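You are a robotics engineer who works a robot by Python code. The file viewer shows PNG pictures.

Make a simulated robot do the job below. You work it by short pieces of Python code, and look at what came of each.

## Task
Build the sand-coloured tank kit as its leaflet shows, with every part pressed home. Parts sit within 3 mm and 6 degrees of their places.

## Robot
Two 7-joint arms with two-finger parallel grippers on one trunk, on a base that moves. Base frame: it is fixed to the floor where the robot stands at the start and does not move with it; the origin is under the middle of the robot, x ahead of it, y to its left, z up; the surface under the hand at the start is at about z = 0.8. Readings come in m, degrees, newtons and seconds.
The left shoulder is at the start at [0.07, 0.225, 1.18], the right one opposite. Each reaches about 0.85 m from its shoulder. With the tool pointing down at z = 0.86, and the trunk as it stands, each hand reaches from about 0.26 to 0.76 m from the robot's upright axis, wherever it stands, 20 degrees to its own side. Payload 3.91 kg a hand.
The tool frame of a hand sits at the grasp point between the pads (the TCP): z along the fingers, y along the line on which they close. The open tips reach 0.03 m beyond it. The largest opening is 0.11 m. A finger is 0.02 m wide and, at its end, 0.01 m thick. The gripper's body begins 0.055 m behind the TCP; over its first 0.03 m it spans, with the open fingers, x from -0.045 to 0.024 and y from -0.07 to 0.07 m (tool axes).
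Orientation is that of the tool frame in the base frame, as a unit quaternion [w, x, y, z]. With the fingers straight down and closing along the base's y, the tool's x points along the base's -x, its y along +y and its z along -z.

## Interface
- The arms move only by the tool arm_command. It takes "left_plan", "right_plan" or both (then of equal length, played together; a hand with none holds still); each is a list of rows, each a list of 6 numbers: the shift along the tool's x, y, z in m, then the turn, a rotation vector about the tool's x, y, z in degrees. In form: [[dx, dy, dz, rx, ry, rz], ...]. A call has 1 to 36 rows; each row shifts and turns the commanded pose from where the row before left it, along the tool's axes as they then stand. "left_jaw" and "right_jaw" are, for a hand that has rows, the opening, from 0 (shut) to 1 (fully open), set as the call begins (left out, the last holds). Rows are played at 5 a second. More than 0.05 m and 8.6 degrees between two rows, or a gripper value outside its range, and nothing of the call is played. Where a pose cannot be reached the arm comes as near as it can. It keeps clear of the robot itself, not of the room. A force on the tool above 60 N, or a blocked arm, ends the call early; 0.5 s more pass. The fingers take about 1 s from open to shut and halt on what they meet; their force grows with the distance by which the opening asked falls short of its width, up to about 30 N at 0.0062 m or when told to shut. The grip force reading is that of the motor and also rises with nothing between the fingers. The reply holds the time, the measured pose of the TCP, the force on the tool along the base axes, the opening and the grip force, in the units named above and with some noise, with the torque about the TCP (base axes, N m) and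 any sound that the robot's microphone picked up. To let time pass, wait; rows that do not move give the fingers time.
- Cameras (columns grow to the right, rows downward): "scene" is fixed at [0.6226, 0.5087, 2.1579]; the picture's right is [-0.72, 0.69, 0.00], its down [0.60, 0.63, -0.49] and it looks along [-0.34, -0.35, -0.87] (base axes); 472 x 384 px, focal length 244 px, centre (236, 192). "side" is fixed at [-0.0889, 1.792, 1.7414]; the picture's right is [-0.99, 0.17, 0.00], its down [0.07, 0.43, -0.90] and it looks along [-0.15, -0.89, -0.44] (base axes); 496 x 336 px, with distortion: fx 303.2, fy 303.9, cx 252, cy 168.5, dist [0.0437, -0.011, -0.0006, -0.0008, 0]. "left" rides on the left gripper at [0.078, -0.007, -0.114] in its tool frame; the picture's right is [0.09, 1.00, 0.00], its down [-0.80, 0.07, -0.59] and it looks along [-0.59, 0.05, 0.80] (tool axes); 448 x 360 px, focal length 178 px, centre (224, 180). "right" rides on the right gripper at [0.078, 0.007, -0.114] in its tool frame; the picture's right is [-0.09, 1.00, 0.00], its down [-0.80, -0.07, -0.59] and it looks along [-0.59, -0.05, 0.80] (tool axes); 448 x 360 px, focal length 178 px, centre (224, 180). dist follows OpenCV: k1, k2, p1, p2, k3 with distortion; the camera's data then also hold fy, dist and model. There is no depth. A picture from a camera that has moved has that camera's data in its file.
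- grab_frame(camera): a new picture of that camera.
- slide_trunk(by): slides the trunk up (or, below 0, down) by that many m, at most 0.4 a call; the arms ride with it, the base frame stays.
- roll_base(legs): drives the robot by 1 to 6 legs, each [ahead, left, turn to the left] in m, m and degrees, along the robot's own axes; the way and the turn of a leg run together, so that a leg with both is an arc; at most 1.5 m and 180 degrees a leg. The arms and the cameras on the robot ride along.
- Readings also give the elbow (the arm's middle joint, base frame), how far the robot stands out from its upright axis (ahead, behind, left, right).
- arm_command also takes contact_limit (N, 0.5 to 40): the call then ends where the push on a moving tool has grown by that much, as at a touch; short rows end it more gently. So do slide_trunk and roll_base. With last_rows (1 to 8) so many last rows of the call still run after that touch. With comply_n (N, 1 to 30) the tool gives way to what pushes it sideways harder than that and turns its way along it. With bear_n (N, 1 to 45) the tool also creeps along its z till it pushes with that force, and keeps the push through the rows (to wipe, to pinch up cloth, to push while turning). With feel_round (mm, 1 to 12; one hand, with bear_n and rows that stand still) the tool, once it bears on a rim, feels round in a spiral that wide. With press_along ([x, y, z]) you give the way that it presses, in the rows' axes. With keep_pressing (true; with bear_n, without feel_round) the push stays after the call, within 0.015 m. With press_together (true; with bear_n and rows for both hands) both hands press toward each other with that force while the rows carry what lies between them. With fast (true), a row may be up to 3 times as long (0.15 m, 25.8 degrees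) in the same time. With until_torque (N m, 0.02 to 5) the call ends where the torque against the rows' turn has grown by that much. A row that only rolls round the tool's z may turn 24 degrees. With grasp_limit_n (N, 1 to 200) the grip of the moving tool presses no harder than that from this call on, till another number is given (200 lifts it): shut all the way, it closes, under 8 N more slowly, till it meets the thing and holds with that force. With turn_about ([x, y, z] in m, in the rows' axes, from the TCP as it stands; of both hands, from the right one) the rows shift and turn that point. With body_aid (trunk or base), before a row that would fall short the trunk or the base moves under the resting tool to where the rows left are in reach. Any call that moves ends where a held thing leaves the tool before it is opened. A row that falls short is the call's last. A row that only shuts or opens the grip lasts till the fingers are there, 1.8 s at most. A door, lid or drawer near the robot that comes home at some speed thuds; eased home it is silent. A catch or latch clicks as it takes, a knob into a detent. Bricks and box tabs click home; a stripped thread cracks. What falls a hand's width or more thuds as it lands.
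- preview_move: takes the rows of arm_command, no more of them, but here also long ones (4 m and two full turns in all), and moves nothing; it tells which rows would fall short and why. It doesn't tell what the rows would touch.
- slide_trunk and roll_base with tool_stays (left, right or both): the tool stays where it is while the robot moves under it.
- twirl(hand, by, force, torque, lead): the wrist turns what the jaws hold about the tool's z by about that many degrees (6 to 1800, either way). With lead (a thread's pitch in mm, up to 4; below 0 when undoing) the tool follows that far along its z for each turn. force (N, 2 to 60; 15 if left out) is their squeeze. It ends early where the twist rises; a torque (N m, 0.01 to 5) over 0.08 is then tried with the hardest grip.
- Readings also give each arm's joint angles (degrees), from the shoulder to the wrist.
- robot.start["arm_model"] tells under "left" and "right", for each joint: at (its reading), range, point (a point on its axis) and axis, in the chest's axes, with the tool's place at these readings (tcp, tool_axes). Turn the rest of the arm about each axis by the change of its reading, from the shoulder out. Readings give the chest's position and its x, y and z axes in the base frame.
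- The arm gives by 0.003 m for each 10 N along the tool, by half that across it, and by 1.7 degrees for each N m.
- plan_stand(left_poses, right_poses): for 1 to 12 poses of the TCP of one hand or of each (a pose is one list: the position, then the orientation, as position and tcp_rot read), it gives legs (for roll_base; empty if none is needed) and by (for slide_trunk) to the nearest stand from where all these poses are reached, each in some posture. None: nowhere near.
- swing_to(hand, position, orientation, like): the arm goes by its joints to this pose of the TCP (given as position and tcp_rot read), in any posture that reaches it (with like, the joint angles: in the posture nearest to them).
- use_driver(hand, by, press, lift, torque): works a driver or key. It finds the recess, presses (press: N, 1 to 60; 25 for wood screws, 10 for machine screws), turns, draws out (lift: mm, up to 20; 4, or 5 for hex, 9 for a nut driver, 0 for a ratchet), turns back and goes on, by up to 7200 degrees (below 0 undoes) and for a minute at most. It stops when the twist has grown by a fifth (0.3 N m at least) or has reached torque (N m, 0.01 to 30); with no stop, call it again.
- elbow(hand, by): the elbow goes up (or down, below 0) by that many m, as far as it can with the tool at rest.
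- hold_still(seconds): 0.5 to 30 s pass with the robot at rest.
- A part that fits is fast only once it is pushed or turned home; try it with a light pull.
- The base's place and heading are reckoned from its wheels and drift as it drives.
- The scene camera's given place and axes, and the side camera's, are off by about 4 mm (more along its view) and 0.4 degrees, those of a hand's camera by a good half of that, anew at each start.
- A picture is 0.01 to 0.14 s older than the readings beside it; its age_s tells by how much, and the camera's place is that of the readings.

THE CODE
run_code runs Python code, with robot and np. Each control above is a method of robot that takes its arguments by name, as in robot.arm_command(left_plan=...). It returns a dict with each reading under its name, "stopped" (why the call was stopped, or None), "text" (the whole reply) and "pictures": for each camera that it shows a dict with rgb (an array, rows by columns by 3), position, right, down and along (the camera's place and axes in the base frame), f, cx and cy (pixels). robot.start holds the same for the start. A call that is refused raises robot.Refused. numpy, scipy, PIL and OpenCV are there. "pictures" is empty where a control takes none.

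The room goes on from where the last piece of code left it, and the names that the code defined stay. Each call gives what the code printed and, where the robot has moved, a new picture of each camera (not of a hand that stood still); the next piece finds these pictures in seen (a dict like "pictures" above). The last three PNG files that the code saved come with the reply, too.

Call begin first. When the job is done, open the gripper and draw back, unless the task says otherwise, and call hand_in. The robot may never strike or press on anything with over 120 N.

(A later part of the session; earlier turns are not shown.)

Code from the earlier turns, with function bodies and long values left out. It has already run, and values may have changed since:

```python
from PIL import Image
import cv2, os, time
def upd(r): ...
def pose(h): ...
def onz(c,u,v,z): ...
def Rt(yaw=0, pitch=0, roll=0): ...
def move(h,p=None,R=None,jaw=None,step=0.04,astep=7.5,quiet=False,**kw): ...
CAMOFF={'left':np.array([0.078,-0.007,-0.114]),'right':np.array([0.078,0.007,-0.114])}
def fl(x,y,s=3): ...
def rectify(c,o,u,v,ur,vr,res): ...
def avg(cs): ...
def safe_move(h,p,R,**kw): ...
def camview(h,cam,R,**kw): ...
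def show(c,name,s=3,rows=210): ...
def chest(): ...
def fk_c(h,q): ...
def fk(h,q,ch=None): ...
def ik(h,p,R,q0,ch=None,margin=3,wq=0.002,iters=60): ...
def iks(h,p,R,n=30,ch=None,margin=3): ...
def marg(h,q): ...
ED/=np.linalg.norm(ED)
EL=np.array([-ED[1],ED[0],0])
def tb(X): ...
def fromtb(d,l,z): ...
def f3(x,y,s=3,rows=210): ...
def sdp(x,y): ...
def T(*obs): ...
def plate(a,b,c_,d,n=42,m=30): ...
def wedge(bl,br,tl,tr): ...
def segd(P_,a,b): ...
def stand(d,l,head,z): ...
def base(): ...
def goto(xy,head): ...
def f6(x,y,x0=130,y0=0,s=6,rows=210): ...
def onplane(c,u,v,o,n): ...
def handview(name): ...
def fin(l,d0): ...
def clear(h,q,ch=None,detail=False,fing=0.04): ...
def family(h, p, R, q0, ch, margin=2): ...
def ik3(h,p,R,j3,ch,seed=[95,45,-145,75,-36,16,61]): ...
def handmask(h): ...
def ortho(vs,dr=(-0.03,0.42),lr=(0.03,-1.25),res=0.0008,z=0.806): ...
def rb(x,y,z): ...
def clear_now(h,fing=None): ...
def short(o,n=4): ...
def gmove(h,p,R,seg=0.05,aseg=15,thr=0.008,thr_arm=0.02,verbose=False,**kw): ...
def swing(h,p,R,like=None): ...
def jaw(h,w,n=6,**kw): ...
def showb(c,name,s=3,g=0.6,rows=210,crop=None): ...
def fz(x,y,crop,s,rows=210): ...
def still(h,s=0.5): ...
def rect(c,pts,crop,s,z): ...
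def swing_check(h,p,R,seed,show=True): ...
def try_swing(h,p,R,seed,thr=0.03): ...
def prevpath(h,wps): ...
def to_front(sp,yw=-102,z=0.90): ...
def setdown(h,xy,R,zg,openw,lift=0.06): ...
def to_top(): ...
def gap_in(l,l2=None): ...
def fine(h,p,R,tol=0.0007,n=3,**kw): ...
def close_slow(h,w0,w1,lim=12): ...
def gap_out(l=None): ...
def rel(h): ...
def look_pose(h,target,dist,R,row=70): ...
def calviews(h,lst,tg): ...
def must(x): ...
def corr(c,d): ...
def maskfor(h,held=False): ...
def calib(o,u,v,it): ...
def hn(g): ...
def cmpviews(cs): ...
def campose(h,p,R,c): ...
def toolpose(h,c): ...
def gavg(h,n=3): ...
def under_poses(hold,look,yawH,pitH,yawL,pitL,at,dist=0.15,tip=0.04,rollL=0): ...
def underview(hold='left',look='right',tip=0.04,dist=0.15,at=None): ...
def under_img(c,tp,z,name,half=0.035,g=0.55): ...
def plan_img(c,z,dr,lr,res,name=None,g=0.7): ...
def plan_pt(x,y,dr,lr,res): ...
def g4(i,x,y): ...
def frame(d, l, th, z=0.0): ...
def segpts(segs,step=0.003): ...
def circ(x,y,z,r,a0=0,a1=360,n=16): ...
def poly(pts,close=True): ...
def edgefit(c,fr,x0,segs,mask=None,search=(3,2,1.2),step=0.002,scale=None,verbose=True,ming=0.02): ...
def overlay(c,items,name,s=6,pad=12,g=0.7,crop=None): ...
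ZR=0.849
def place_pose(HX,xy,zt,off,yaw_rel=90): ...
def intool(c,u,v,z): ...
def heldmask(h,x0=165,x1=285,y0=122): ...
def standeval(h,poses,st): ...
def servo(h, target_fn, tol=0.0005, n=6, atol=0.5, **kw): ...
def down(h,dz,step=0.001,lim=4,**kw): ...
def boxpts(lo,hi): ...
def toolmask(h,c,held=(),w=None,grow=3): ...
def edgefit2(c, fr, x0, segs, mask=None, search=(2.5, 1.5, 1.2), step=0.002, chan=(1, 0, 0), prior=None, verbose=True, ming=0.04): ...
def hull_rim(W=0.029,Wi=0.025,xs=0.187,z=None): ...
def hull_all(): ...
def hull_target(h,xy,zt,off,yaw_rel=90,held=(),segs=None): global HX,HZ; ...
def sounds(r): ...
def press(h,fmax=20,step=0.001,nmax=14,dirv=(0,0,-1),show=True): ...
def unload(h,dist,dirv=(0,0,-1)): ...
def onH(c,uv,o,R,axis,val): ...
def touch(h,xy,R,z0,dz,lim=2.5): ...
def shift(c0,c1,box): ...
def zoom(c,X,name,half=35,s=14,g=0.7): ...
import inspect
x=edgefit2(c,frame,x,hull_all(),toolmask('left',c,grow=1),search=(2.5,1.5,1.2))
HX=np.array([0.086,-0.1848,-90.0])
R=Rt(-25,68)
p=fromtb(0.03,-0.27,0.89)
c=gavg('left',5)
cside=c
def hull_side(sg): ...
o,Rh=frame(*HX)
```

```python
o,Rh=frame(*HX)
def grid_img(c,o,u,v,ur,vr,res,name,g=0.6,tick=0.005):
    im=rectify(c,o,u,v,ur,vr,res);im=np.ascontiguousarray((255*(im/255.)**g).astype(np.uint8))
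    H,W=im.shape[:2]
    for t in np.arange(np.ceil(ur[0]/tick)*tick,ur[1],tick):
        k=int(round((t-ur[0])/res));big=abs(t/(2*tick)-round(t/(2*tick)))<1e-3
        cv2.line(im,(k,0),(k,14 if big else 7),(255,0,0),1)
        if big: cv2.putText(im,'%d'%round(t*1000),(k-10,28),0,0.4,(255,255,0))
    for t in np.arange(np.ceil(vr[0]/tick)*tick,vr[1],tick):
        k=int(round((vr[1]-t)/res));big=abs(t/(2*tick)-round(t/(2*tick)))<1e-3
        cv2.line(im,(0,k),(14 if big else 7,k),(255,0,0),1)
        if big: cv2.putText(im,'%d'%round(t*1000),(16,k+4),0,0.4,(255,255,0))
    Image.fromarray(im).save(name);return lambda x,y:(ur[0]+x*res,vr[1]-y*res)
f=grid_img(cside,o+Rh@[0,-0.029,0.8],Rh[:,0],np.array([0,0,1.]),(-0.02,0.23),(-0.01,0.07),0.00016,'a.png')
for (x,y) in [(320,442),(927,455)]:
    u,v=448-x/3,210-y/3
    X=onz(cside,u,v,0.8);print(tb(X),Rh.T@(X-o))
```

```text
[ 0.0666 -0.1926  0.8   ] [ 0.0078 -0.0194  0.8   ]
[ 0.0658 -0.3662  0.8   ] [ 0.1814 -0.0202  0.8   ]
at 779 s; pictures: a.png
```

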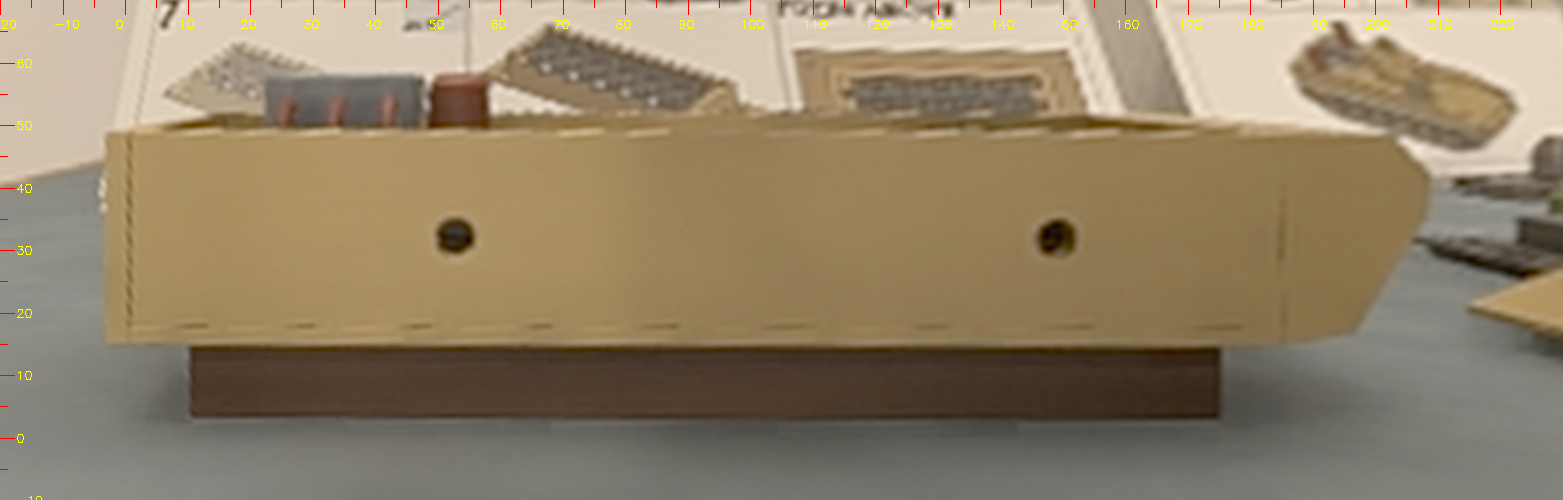

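```python
HX=np.array([0.086,-0.1818,-90.0])
must(safe_move('left',fromtb(0.03,-0.22,0.97),Rt(-60,30),quiet=True))
R=Rt(-102,55);p=fromtb(0.086,-0.02,0.905)-R@CAMOFF['left'];print(tb(p))
must(safe_move('left',p+[0,0,0.04],R,quiet=True));must(safe_move('left',p,R))
c=gavg('left',5);crear=c;print(tb(c['position']))
showb(c,'a.png',3,0.6)
o,Rh=frame(*HX)
f=grid_img(c,o+Rh@[0.011,0,0.8],-Rh[:,1],np.array([0,0,1.]),(-0.06,0.06),(-0.01,0.07),0.00012,'b.png')
```

```text
[ 0.093  -0.1581  0.9035]
left t 783.4 p [0.3439, 0.2434, 0.9029] F [0.1, -0.6, 1.1] M [0.0, 0.0, 0.01] w 0.0003 gf 22.5 j [70.1, 75.8, -96.4, 78.0, -59.4, 55.3, 5.3] | stopped: None
   >> left joints allow a turn about the tool's z of: [190.0, -180.0]
   err mm [-0.1879  1.4121 -0.6061] deg [-0.01  0.17  0.02]
[ 0.0865 -0.0195  0.904 ]
at 783 s; pictures: scene, left, side, a.png, b.png
```

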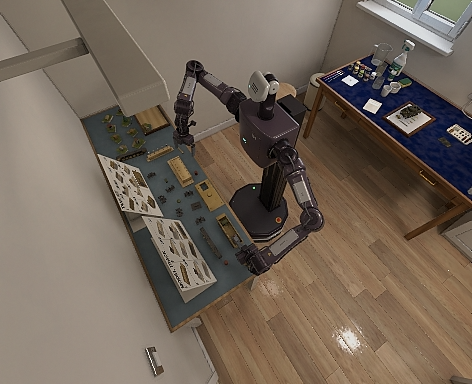

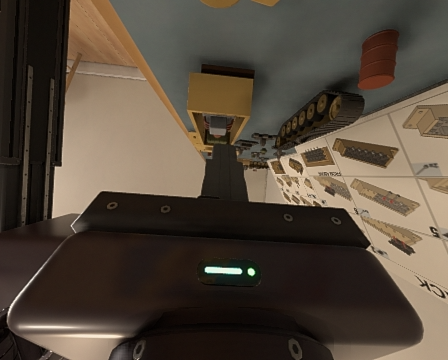

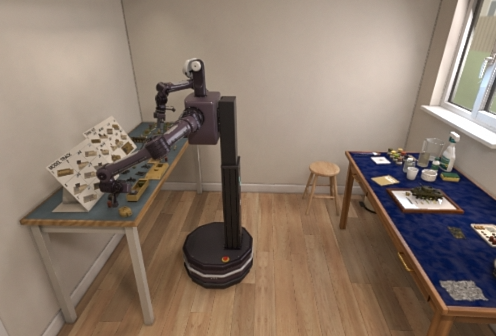

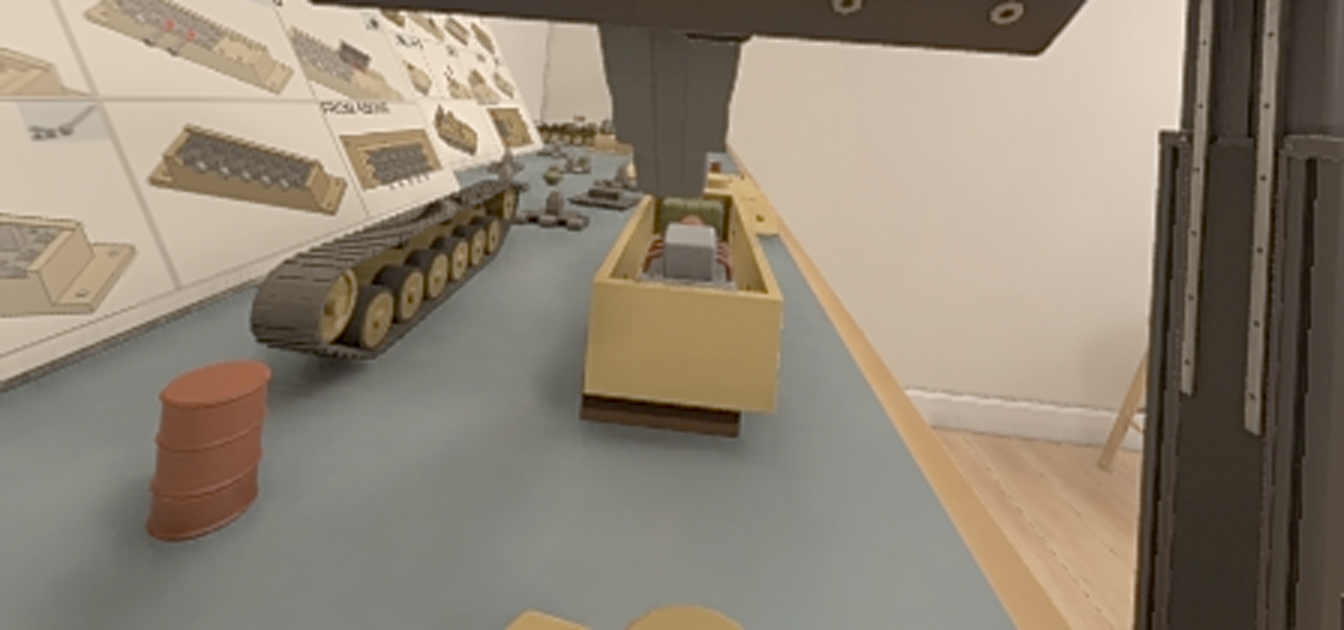

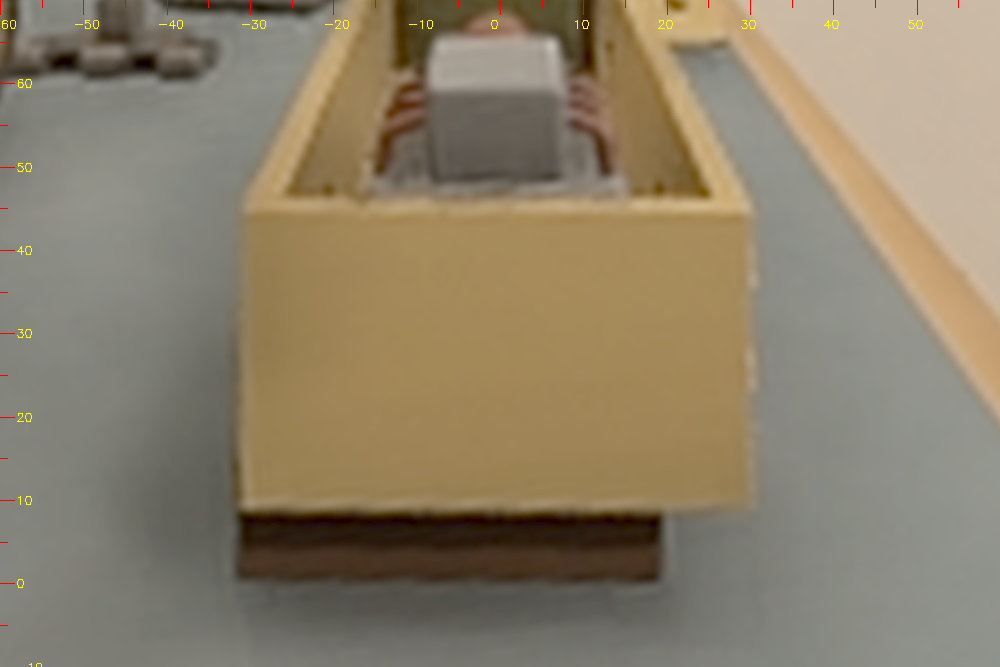

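```python
must(safe_move('left',fromtb(0.092,-0.22,0.96),Rt(-102,25),quiet=True))
must(safe_move('left',fromtb(0.092,-0.284,0.91),Rt(-102,0),jaw=0.09/0.11))
c=gavg('left')
def hull_rim2(W=0.029,Wi=0.025,xs=0.187,z=None):
    z=ZR if z is None else z
    return poly([(0.205,W,z),(0,W,z),(0,-W,z),(0.205,-W,z)],False)+poly([(0.004,-Wi,z),(0.004,Wi,z),(xs,Wi,z),(xs,-Wi,z)])
x=edgefit2(c,frame,[0.086,-0.1805,-90,0.001],hull_all(),toolmask('left',c,grow=1),search=(2.5,1.5,1.2))
overlay(c,[(frame(*x),hull_all(),(255,0,0))],'a.png',None);showb(c,'b.png')
```

```text
left t 786.4 p [0.3145, 0.1177, 0.9117] F [0.7, 0.4, 0.8] M [0.02, -0.04, 0.0] w 0.0903 gf 0.0 j [84.3, 56.3, -97.9, 111.0, -79.1, -7.7, 54.6] | stopped: None
   >> left joints allow a turn about the tool's z of: [230.0, -110.0]
   err mm [-2.4079 -1.3746  1.7   ] deg [-0.02 -0.16 -0.09]
fit [  0.086   -0.181  -90.0066   0.0014] n 394 / 548 rms px 0.15
at 786 s; pictures: scene, left, side, a.png, b.png
```

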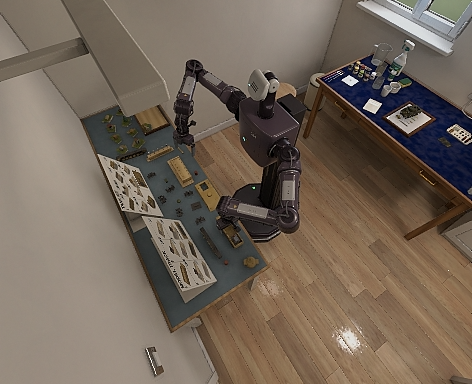

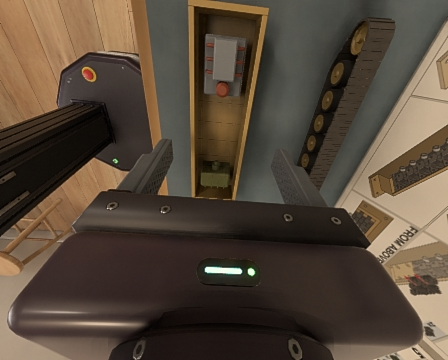

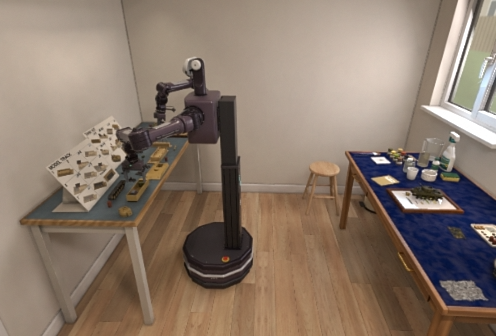

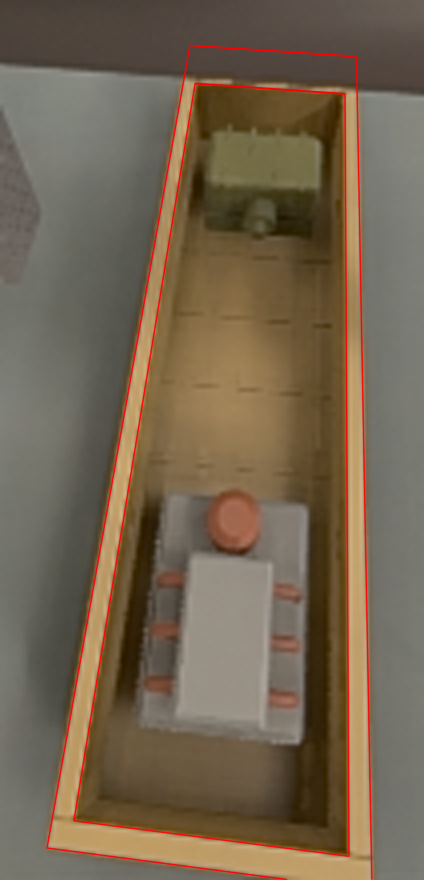

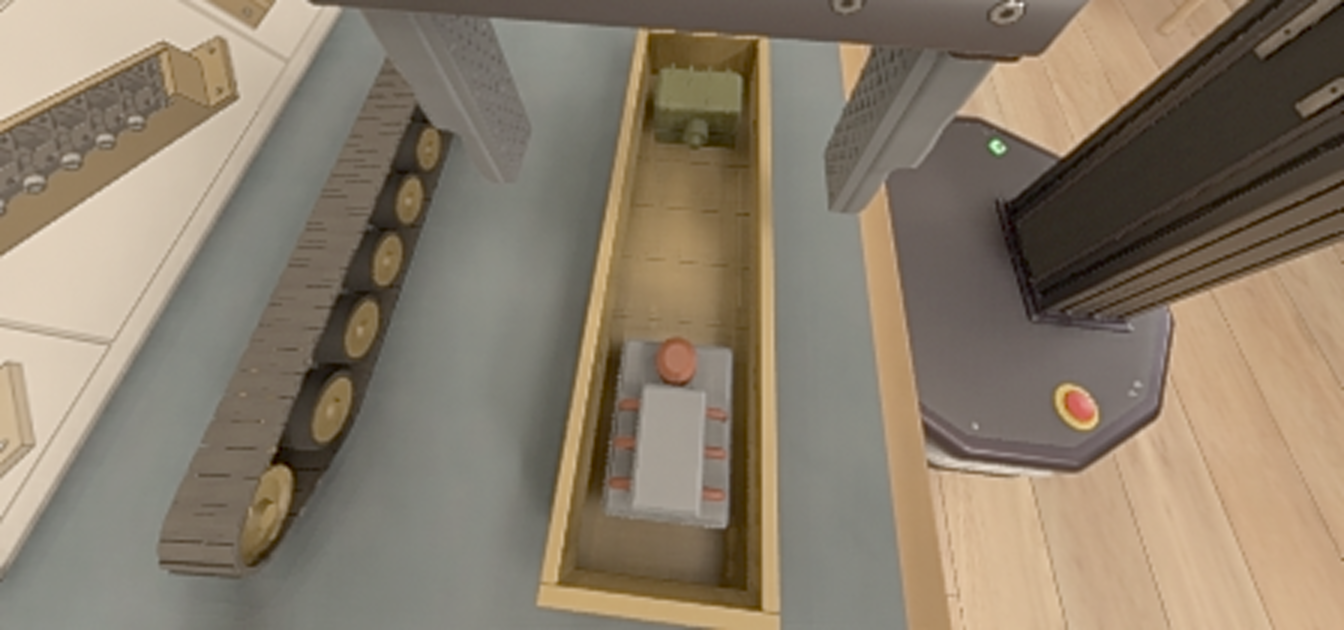

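```python
HX=x[:3]
R=Rt(-102,0)
move('left',fromtb(0.086,-0.2845,0.858),R,step=0.01,quiet=True,contact_limit=5)
fine('left',fromtb(0.086,-0.2845,0.858),R)
close_slow('left',0.08,0.06,10)
still('left',1)
move('left',pose('left')[0]+ED*0.006,R,step=0.001,quiet=True,contact_limit=8)
still('left',1)
jaw('left',0.085,6)
move('left',fromtb(0.092,-0.284,0.91),R,quiet=True)
c=gavg('left')
x=edgefit2(c,frame,[0.092,-0.181,-90,0.001],hull_all(),toolmask('left',c,grow=1),search=(2.5,1.5,1.2))
overlay(c,[(frame(*x),hull_all(),(255,0,0))],'a.png',None)
```

```text
at [ 0.0844 -0.2848  0.8585] err [-1.6  0.1  0.5] [-0.1  0.1 -0.1]
left t 796.7 p [0.3092, 0.1203, 0.8588] F [-0.6, 0.2, 0.3] M [0.01, 0.02, -0.01] w 0.0574 gf 8.6 j [81.2, 54.9, -104.2, 107.9, -70.9, -11.2, 51.9] | stopped: None
   >> left joints allow a turn about the tool's z of: [230.0, -120.0]
  still left [ 0.0842 -0.2844  0.8588] F [0.7, -0.7, 0.3] M [0.0, -0.04, 0.05] w 0.0574
  still left [ 0.0913 -0.2855  0.8582] F [0.0, 1.5, 1.1] M [-0.07, 0.09, -0.04] w 0.0572
left t 801.9 p [0.3164, 0.1194, 0.8571] F [0.6, 0.5, 0.2] M [0.02, 0.0, 0.01] w 0.0845 gf 0.0 j [81.0, 54.3, -103.9, 106.6, -70.6, -11.3, 51.8] | stopped: None
   >> left joints allow a turn about the tool's z of: [230.0, -120.0]
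fit [  0.0927  -0.1821 -89.7024   0.0017] n 305 / 548 rms px 0.12
at 803 s; pictures: scene, left, side, a.png
```

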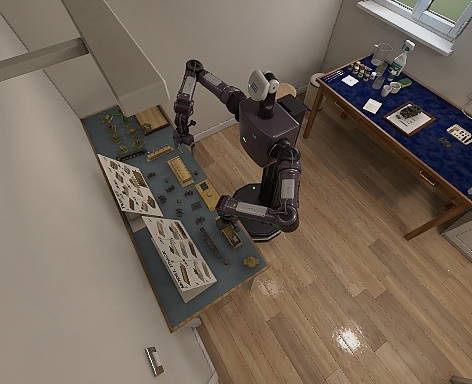

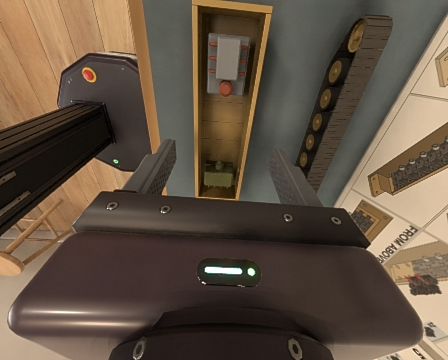

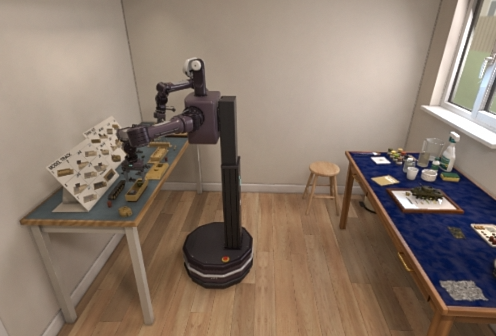

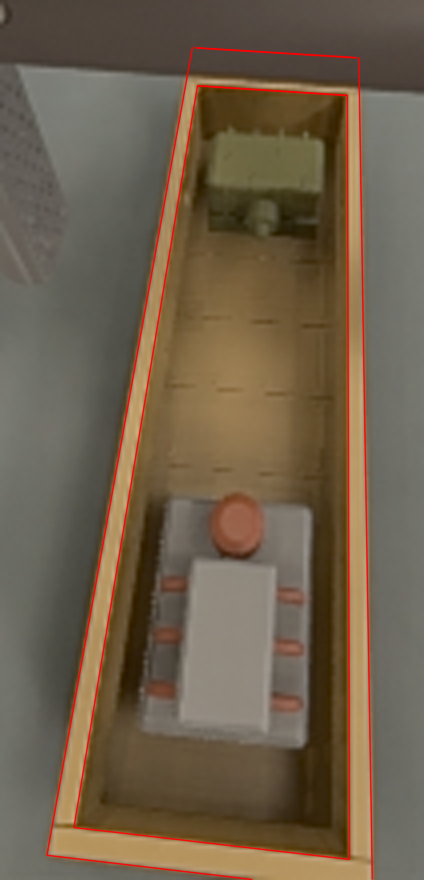

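```python
HX=x[:3]
gmove('left',fromtb(0.211,-0.275,0.92),Rt(-102,0))
jaw('left',0.06,4)
c=gavg('left');showb(c,'a.png');ctr=c
f=grid_img(c,fromtb(0,0,0.842),-EL,ED,(0.16,0.41),(0.18,0.25),0.00017,'b.png')
```

```text
[ 0.2128 -0.2736  0.9196] [97.1, 40.0, -113.7, 82.6, -71.5, 7.9, 43.1] {'h0': 0.056, 'h1': 0.1, 'h2': 0.135, 'wrist': 0.145} elbow [-0.0189 -0.1194  1.2718] F [-1.2, -0.1, 1.0]
left t 807.9 p [0.4373, 0.1037, 0.9196] F [0.5, -0.5, 0.7] M [-0.01, 0.04, 0.0] w 0.0598 gf 0.0 j [97.1, 40.0, -113.6, 82.9, -71.5, 7.3, 43.5] | stopped: None
   >> left joints allow a turn about the tool's z of: [230.0, -130.0]
at 808 s; pictures: scene, left, side, a.png, b.png
```

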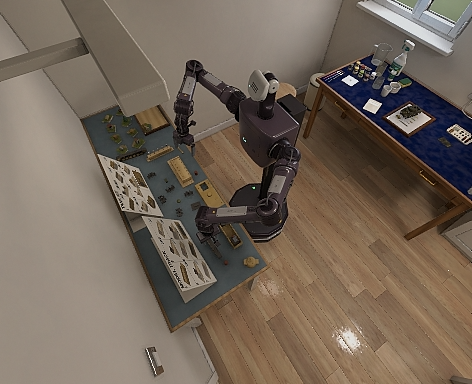

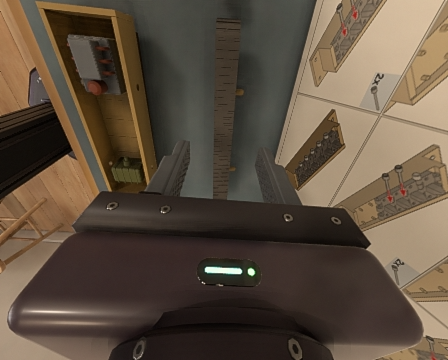

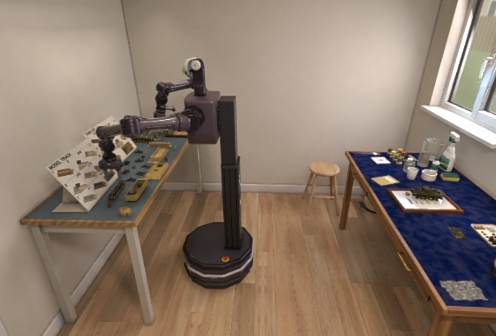

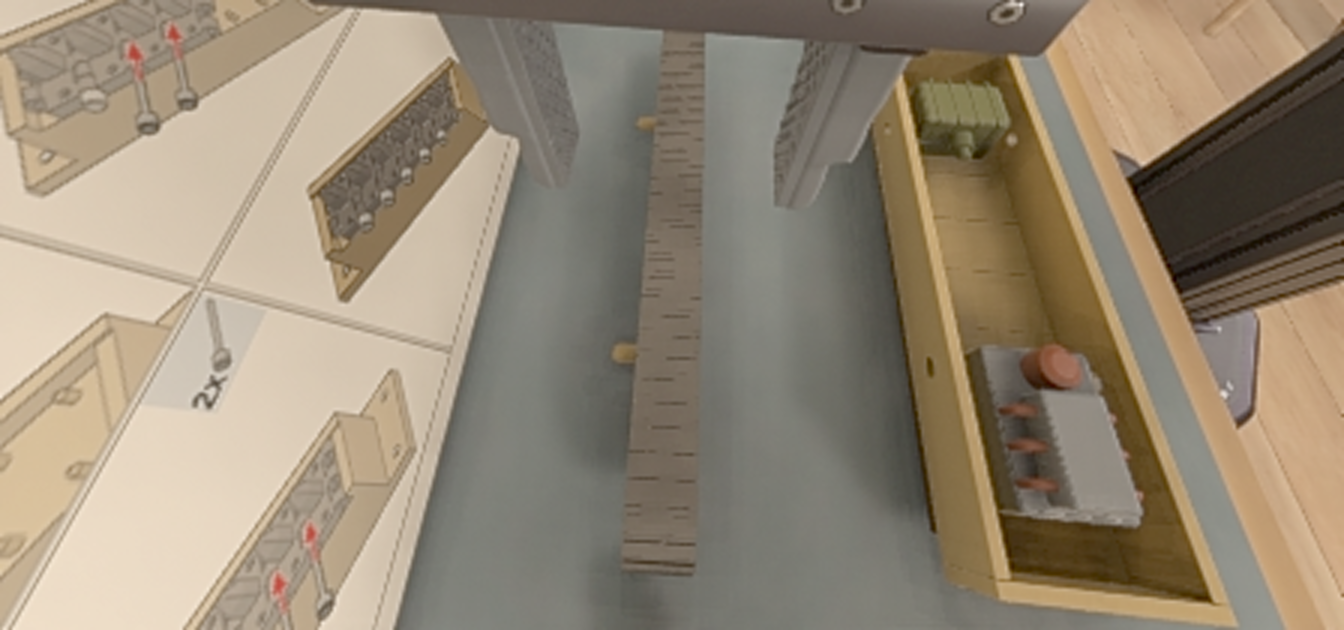

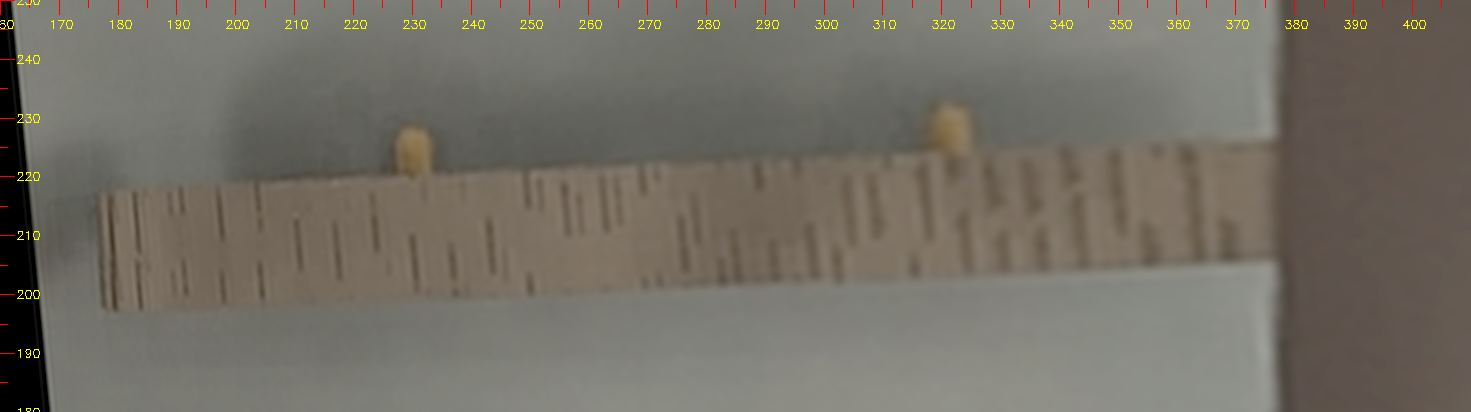

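```python
R=Rt(-99.6,0);p=fromtb(0.2115,-0.2815,0.848)
move('left',p+[0,0,0.035],R,quiet=True,jaw=0.045/0.11)
move('left',p,R,step=0.01,quiet=True,contact_limit=5);fine('left',p,R)
close_slow('left',0.035,0.024,20)
still('left',2)
move('left',p+[0,0,0.02],R,step=0.005,quiet=True)
still('left',3)
c=gavg('left');showb(c,'a.png')
```

```text
at [ 0.2112 -0.2812  0.8482] err [-0.2  0.3  0.2] [ 0.1 -0.1  0.2]
left t 815.8 p [0.4344, 0.0972, 0.8482] F [-0.9, 0.4, -0.2] M [0.0, 0.02, 0.0] w 0.0203 gf 16.9 j [88.6, 36.2, -115.4, 76.7, -63.9, 4.5, 44.8] | stopped: None
   >> left joints allow a turn about the tool's z of: [230.0, -140.0]
  still left [ 0.2115 -0.2809  0.8482] F [-0.7, 0.7, -0.1] M [-0.01, 0.03, -0.01] w 0.0203
  still left [ 0.211  -0.2823  0.8704] F [0.3, 0.2, 0.3] M [-0.03, 0.0, 0.01] w 0.0203
at 822 s; pictures: scene, left, side, a.png
```

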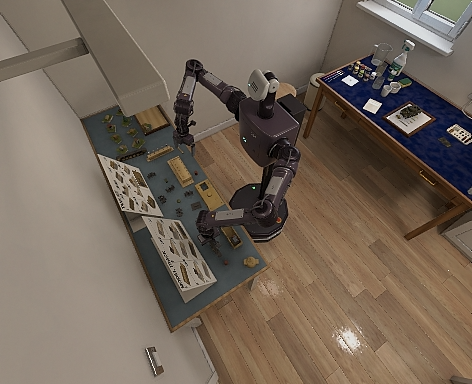

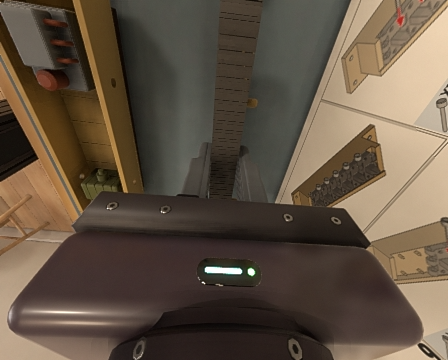

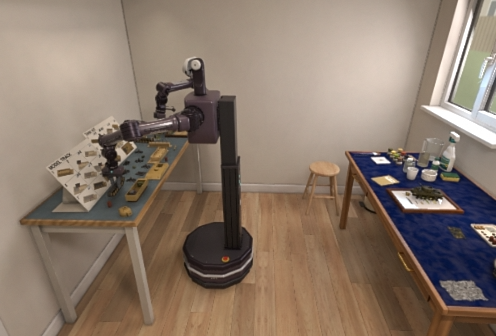

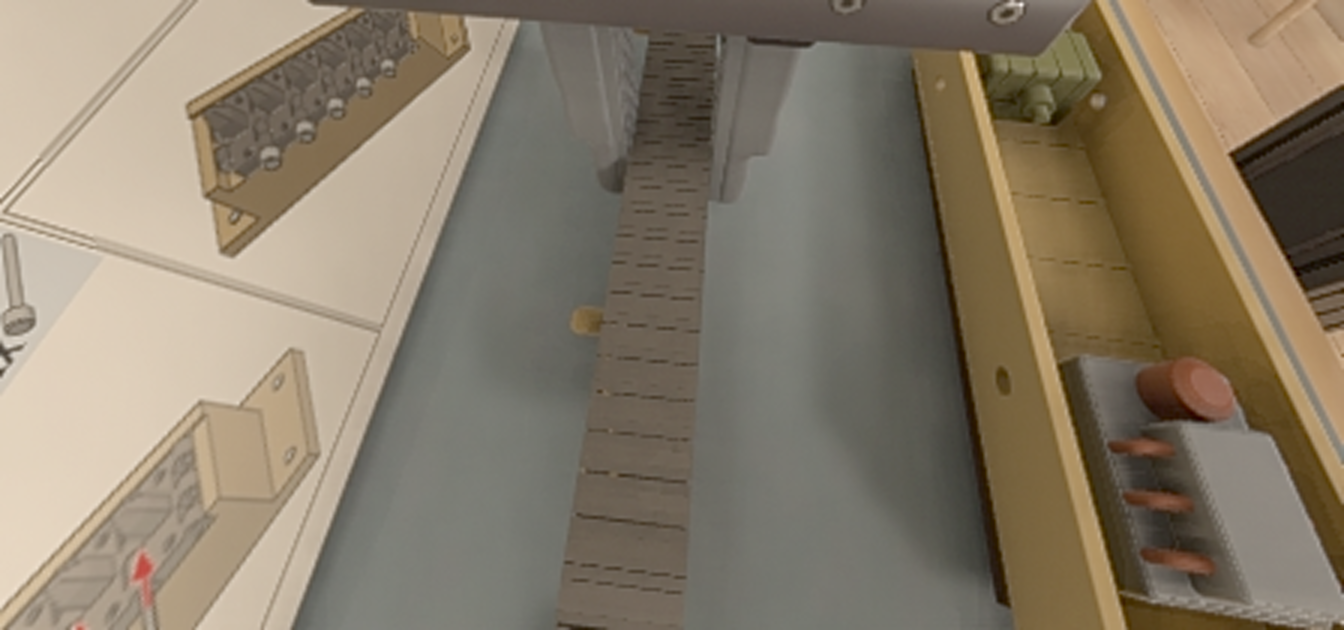

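```python
R0=pose('left')[1]
must(safe_move('left',fromtb(0.19,-0.28,0.93),R0,quiet=True,step=0.02))
must(safe_move('left',fromtb(0.10,-0.33,1.02),R0,quiet=True,step=0.03))
Rl=Rt(-192,0);pl_=fromtb(0.10,-0.40,1.02)
must(safe_move('left',pl_,Rl,step=0.03))
Rr=Rt(78,72);pr=fromtb(0.10,-0.40-0.205,1.02)-Rr@CAMOFF['right'];print(tb(pr),tb(pr+Rr[:,2]*0.03))
print(prevpath('right',[(pr-EL*0.15,Rr),(pr,Rr)])[:400])
```

```text
left t 827.8 p [0.3004, 0.0048, 1.0234] F [0.4, 0.2, -0.6] M [0.01, 0.02, -0.02] w 0.0202 gf 17.2 j [123.6, 31.1, -123.0, 114.6, -65.0, 19.9, -10.0] | stopped: None
   >> left joints allow a turn about the tool's z of: [170.0, -180.0]
   err mm [-0.2018  0.8519  3.4   ] deg [-0.22  0.14 -0.29]
[ 0.107  -0.4725  1.059 ] [ 0.107  -0.4439  1.0497]
every row is in reach
at 828 s; pictures: scene, left, side
```

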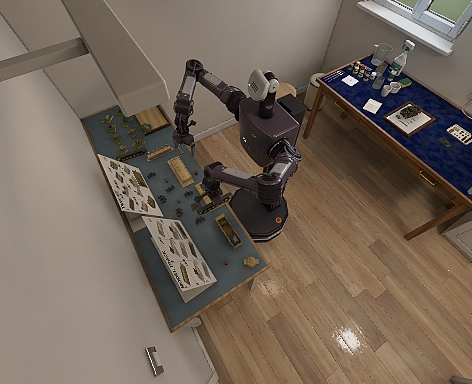

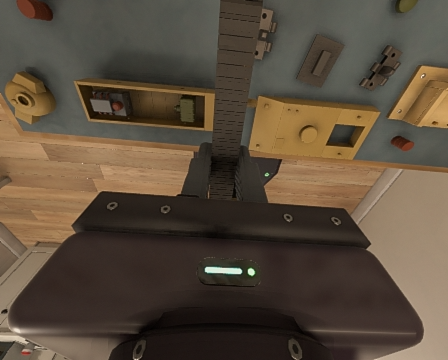

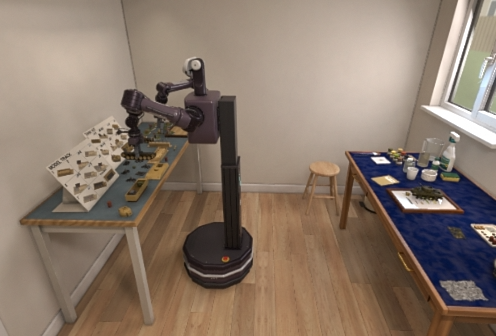

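```python
pr=fromtb(0.10,-0.40-0.21,1.012)-Rr@CAMOFF['right']
must(safe_move('right',pr-EL*0.15,Rr,quiet=True));must(safe_move('right',pr,Rr,step=0.02,contact_limit=5))
upd(robot.hold_still(seconds=0.5))
c=gavg('right',6);cl=gavg('left',2);tp=cl['tool'];cin=c;tpin=tp
showb(c,'a.png')
p,R=tp
print(R[:,1]@EL)
f=grid_img(c,p+R[:,1]*0.0105,R[:,0],-R[:,2],(-0.115,0.115),(-0.06,0.01),0.00015,'b.png',g=0.5)
```

```text
right t 838.4 p [0.2903, -0.0732, 1.0516] F [0.2, -0.1, 0.9] M [0.02, 0.01, 0.0] w 0.1102 gf 0.0 j [90.8, 47.0, -114.6, 112.3, -0.9, 22.4, 72.3] | stopped: None
   >> right joints allow a turn about the tool's z of: [110.0, -260.0]
   err mm [-1.0166  0.0854  0.6455] deg [ 0.06 -0.04  0.03]
-0.9999676238988989
at 839 s; pictures: scene, right, side, a.png, b.png
```

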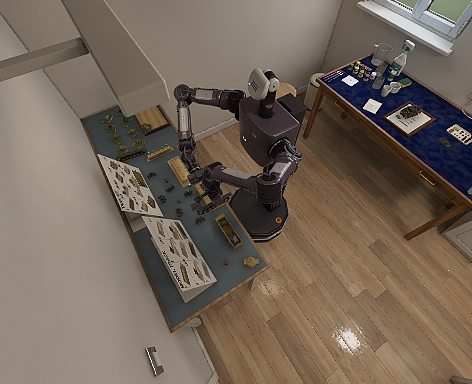

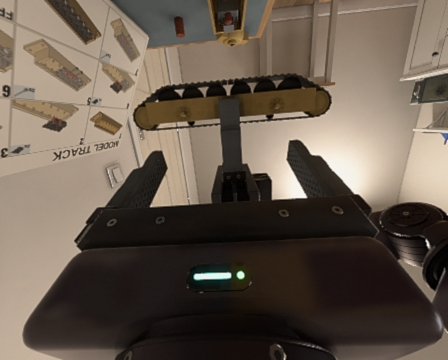

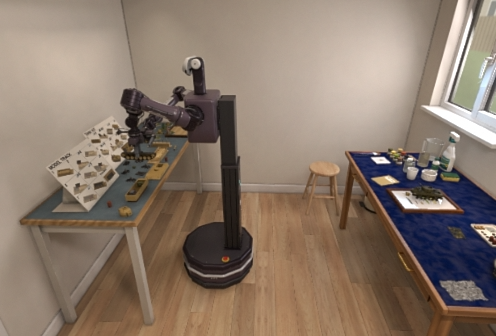

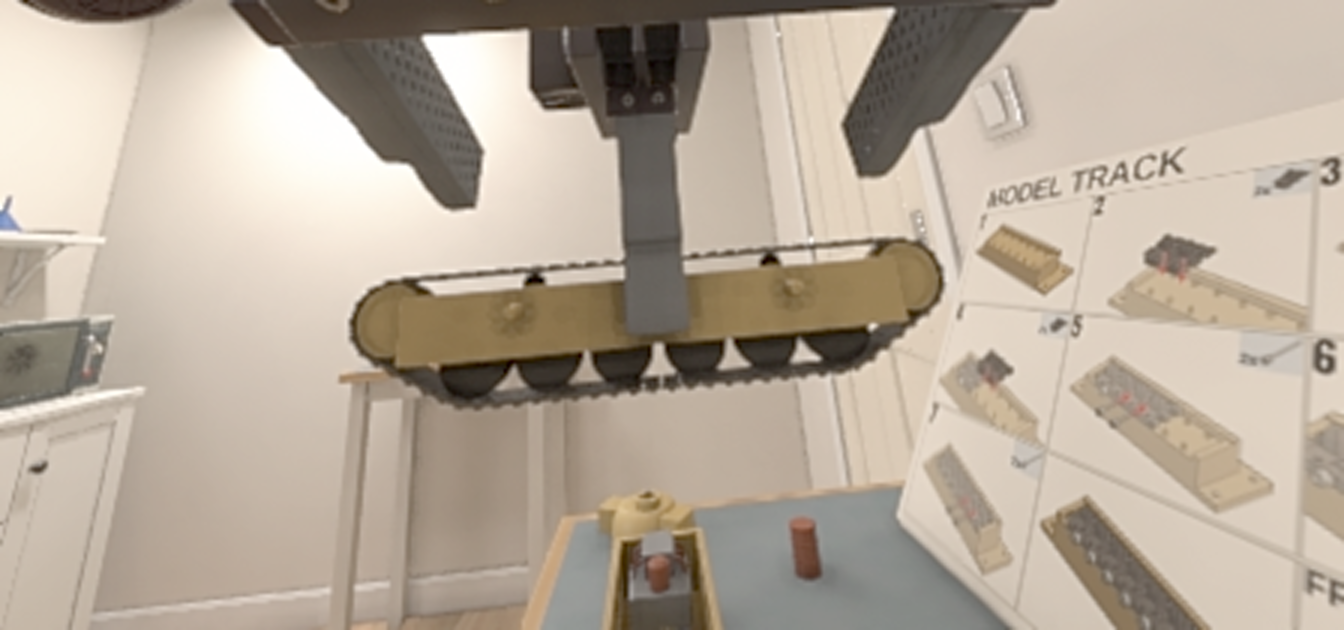

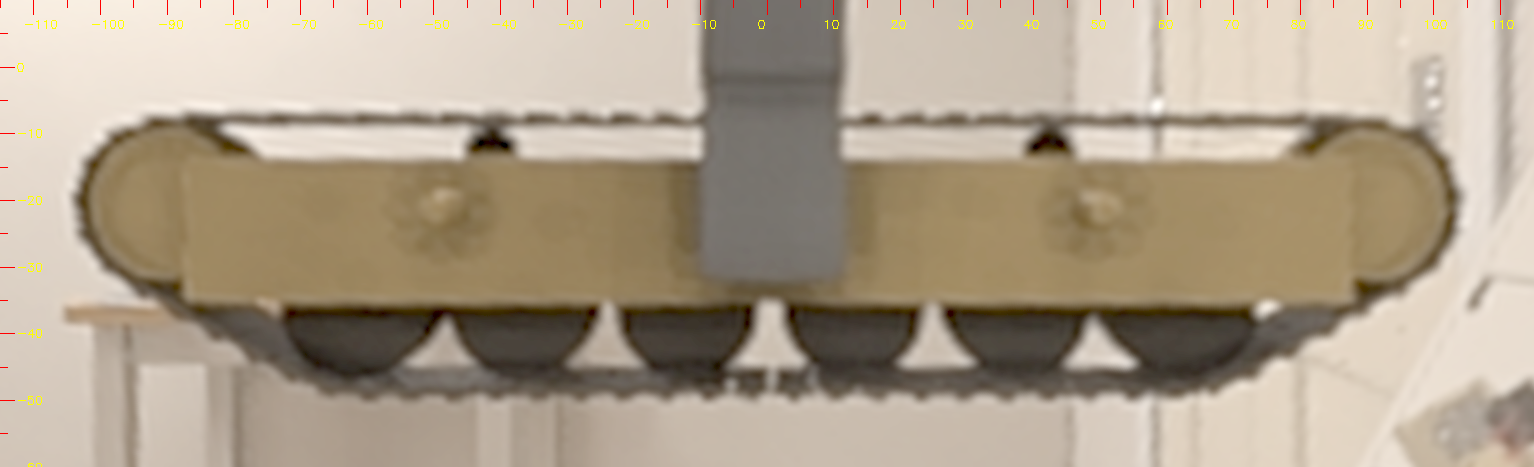

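```python
must(safe_move('right',pr-EL*0.15,Rr,quiet=True))
must(safe_move('right',fromtb(0.06,-0.62,1.02),Rt(78,20),quiet=True))
o,Rh=frame(*HX);hd=np.degrees(np.arctan2(Rh[1,0],Rh[0,0]));print(hd)
R=Rt(hd,0);p=o+Rh@[0.104,-0.029-0.020-0.0105,0.848];print(tb(p))
must(safe_move('left',p+[0,0,0.13],R,quiet=True,step=0.03))
must(safe_move('left',p+[0,0,0.065],R,quiet=True,step=0.02))
c=gavg('left');showb(c,'a.png')
```

```text
-101.70912681596846
[ 0.0337 -0.2864  0.848 ]
at 847 s; pictures: scene, right, left, side, a.png
```

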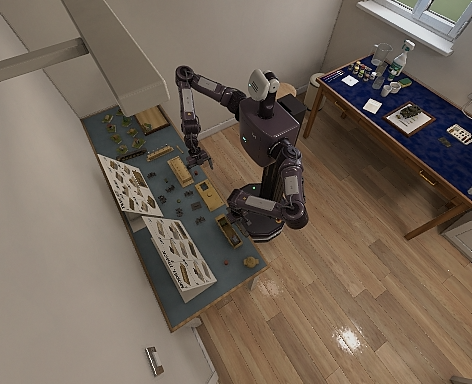

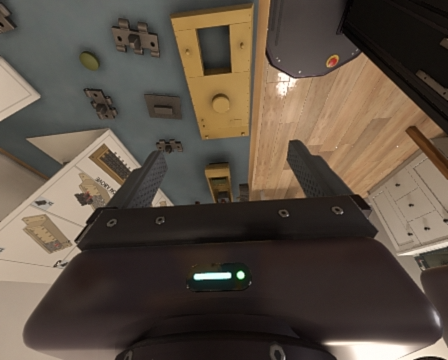

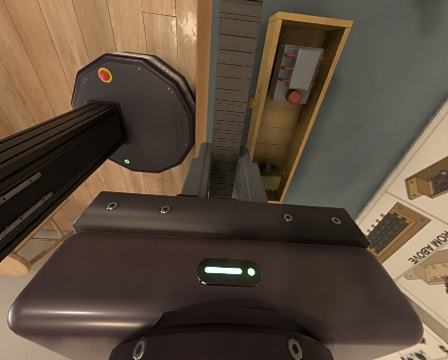

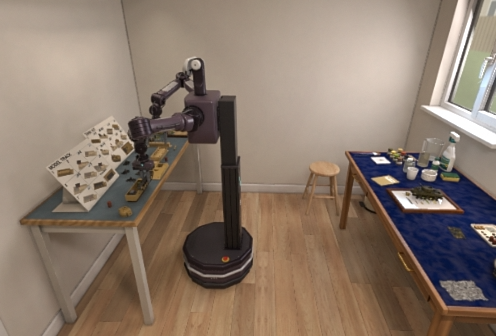

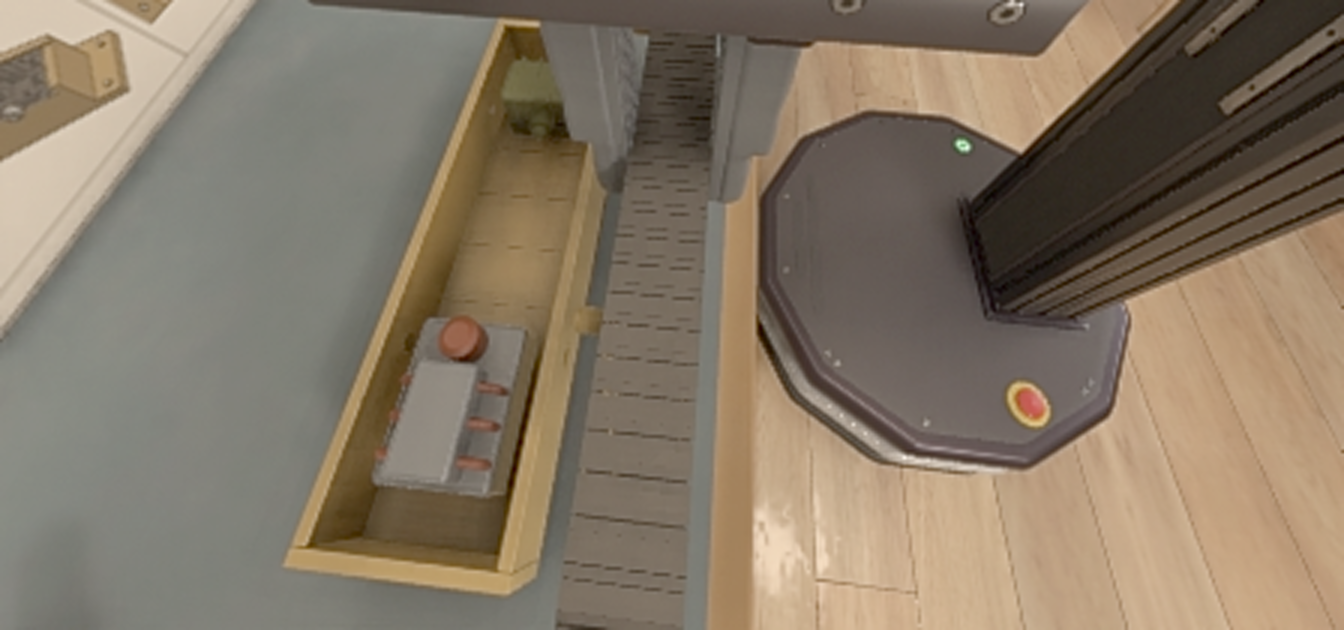

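```python
fine('left',p+[0,0,0.055],R)
move('left',p+[0,0,0.012],R,step=0.005,quiet=True,contact_limit=3);fine('left',p+[0,0,0.010],R)
r=down('left',0.015,0.001,2.5)
jaw('left',0.029,5)
move('left',pose('left')[0]+[0,0,0.05],R,step=0.01,quiet=True)
jaw('left',0.05,3)
must(safe_move('left',o+Rh@[0.075,-0.052,0.905],R,quiet=True))
c=gavg('left');showb(c,'a.png')
x=edgefit2(c,frame,[*HX,0.001],hull_all(),toolmask('left',c,grow=1),search=(2.5,1.5,1.2))
f=grid_img(c,o+[0,0,0.842],Rh[:,0],Rh[:,1],(-0.02,0.22),(-0.09,0.04),0.00017,'b.png')
```

```text
at [ 0.0363 -0.2865  0.9025] err [ 2.5 -0.6 -0.5] [-0.4  0.3 -0.1]
  at [ 0.0324 -0.2855  0.859 ] err [-1.1  1.2  1. ] [ 0.3 -0.2 -0.1]
down -> [ 0.0309 -0.2876  0.8485] F [0.8, 0.1, -1.0] M [0.02, 0.04, 0.01] w 0.0202 STOP []
left t 856.4 p [0.2572, 0.1295, 0.8497] F [-0.2, -0.5, -0.2] M [-0.04, 0.01, -0.01] w 0.029 gf 0.0 j [94.6, 55.3, -125.2, 118.8, -61.0, -12.6, 60.3] | stopped: None
   >> left joints allow a turn about the tool's z of: [230.0, -110.0]
left t 859.2 p [0.2559, 0.1306, 0.8986] F [-0.5, 0.1, 0.3] M [0.0, 0.04, -0.04] w 0.0501 gf 0.1 j [100.4, 58.7, -121.3, 123.8, -68.2, -7.6, 62.8] | stopped: None
   >> left joints allow a turn about the tool's z of: [240.0, -110.0]
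fit [  0.0933  -0.1824 -89.4832   0.0005] n 314 / 548 rms px 0.17
at 860 s; pictures: scene, left, side, a.png, b.png
```

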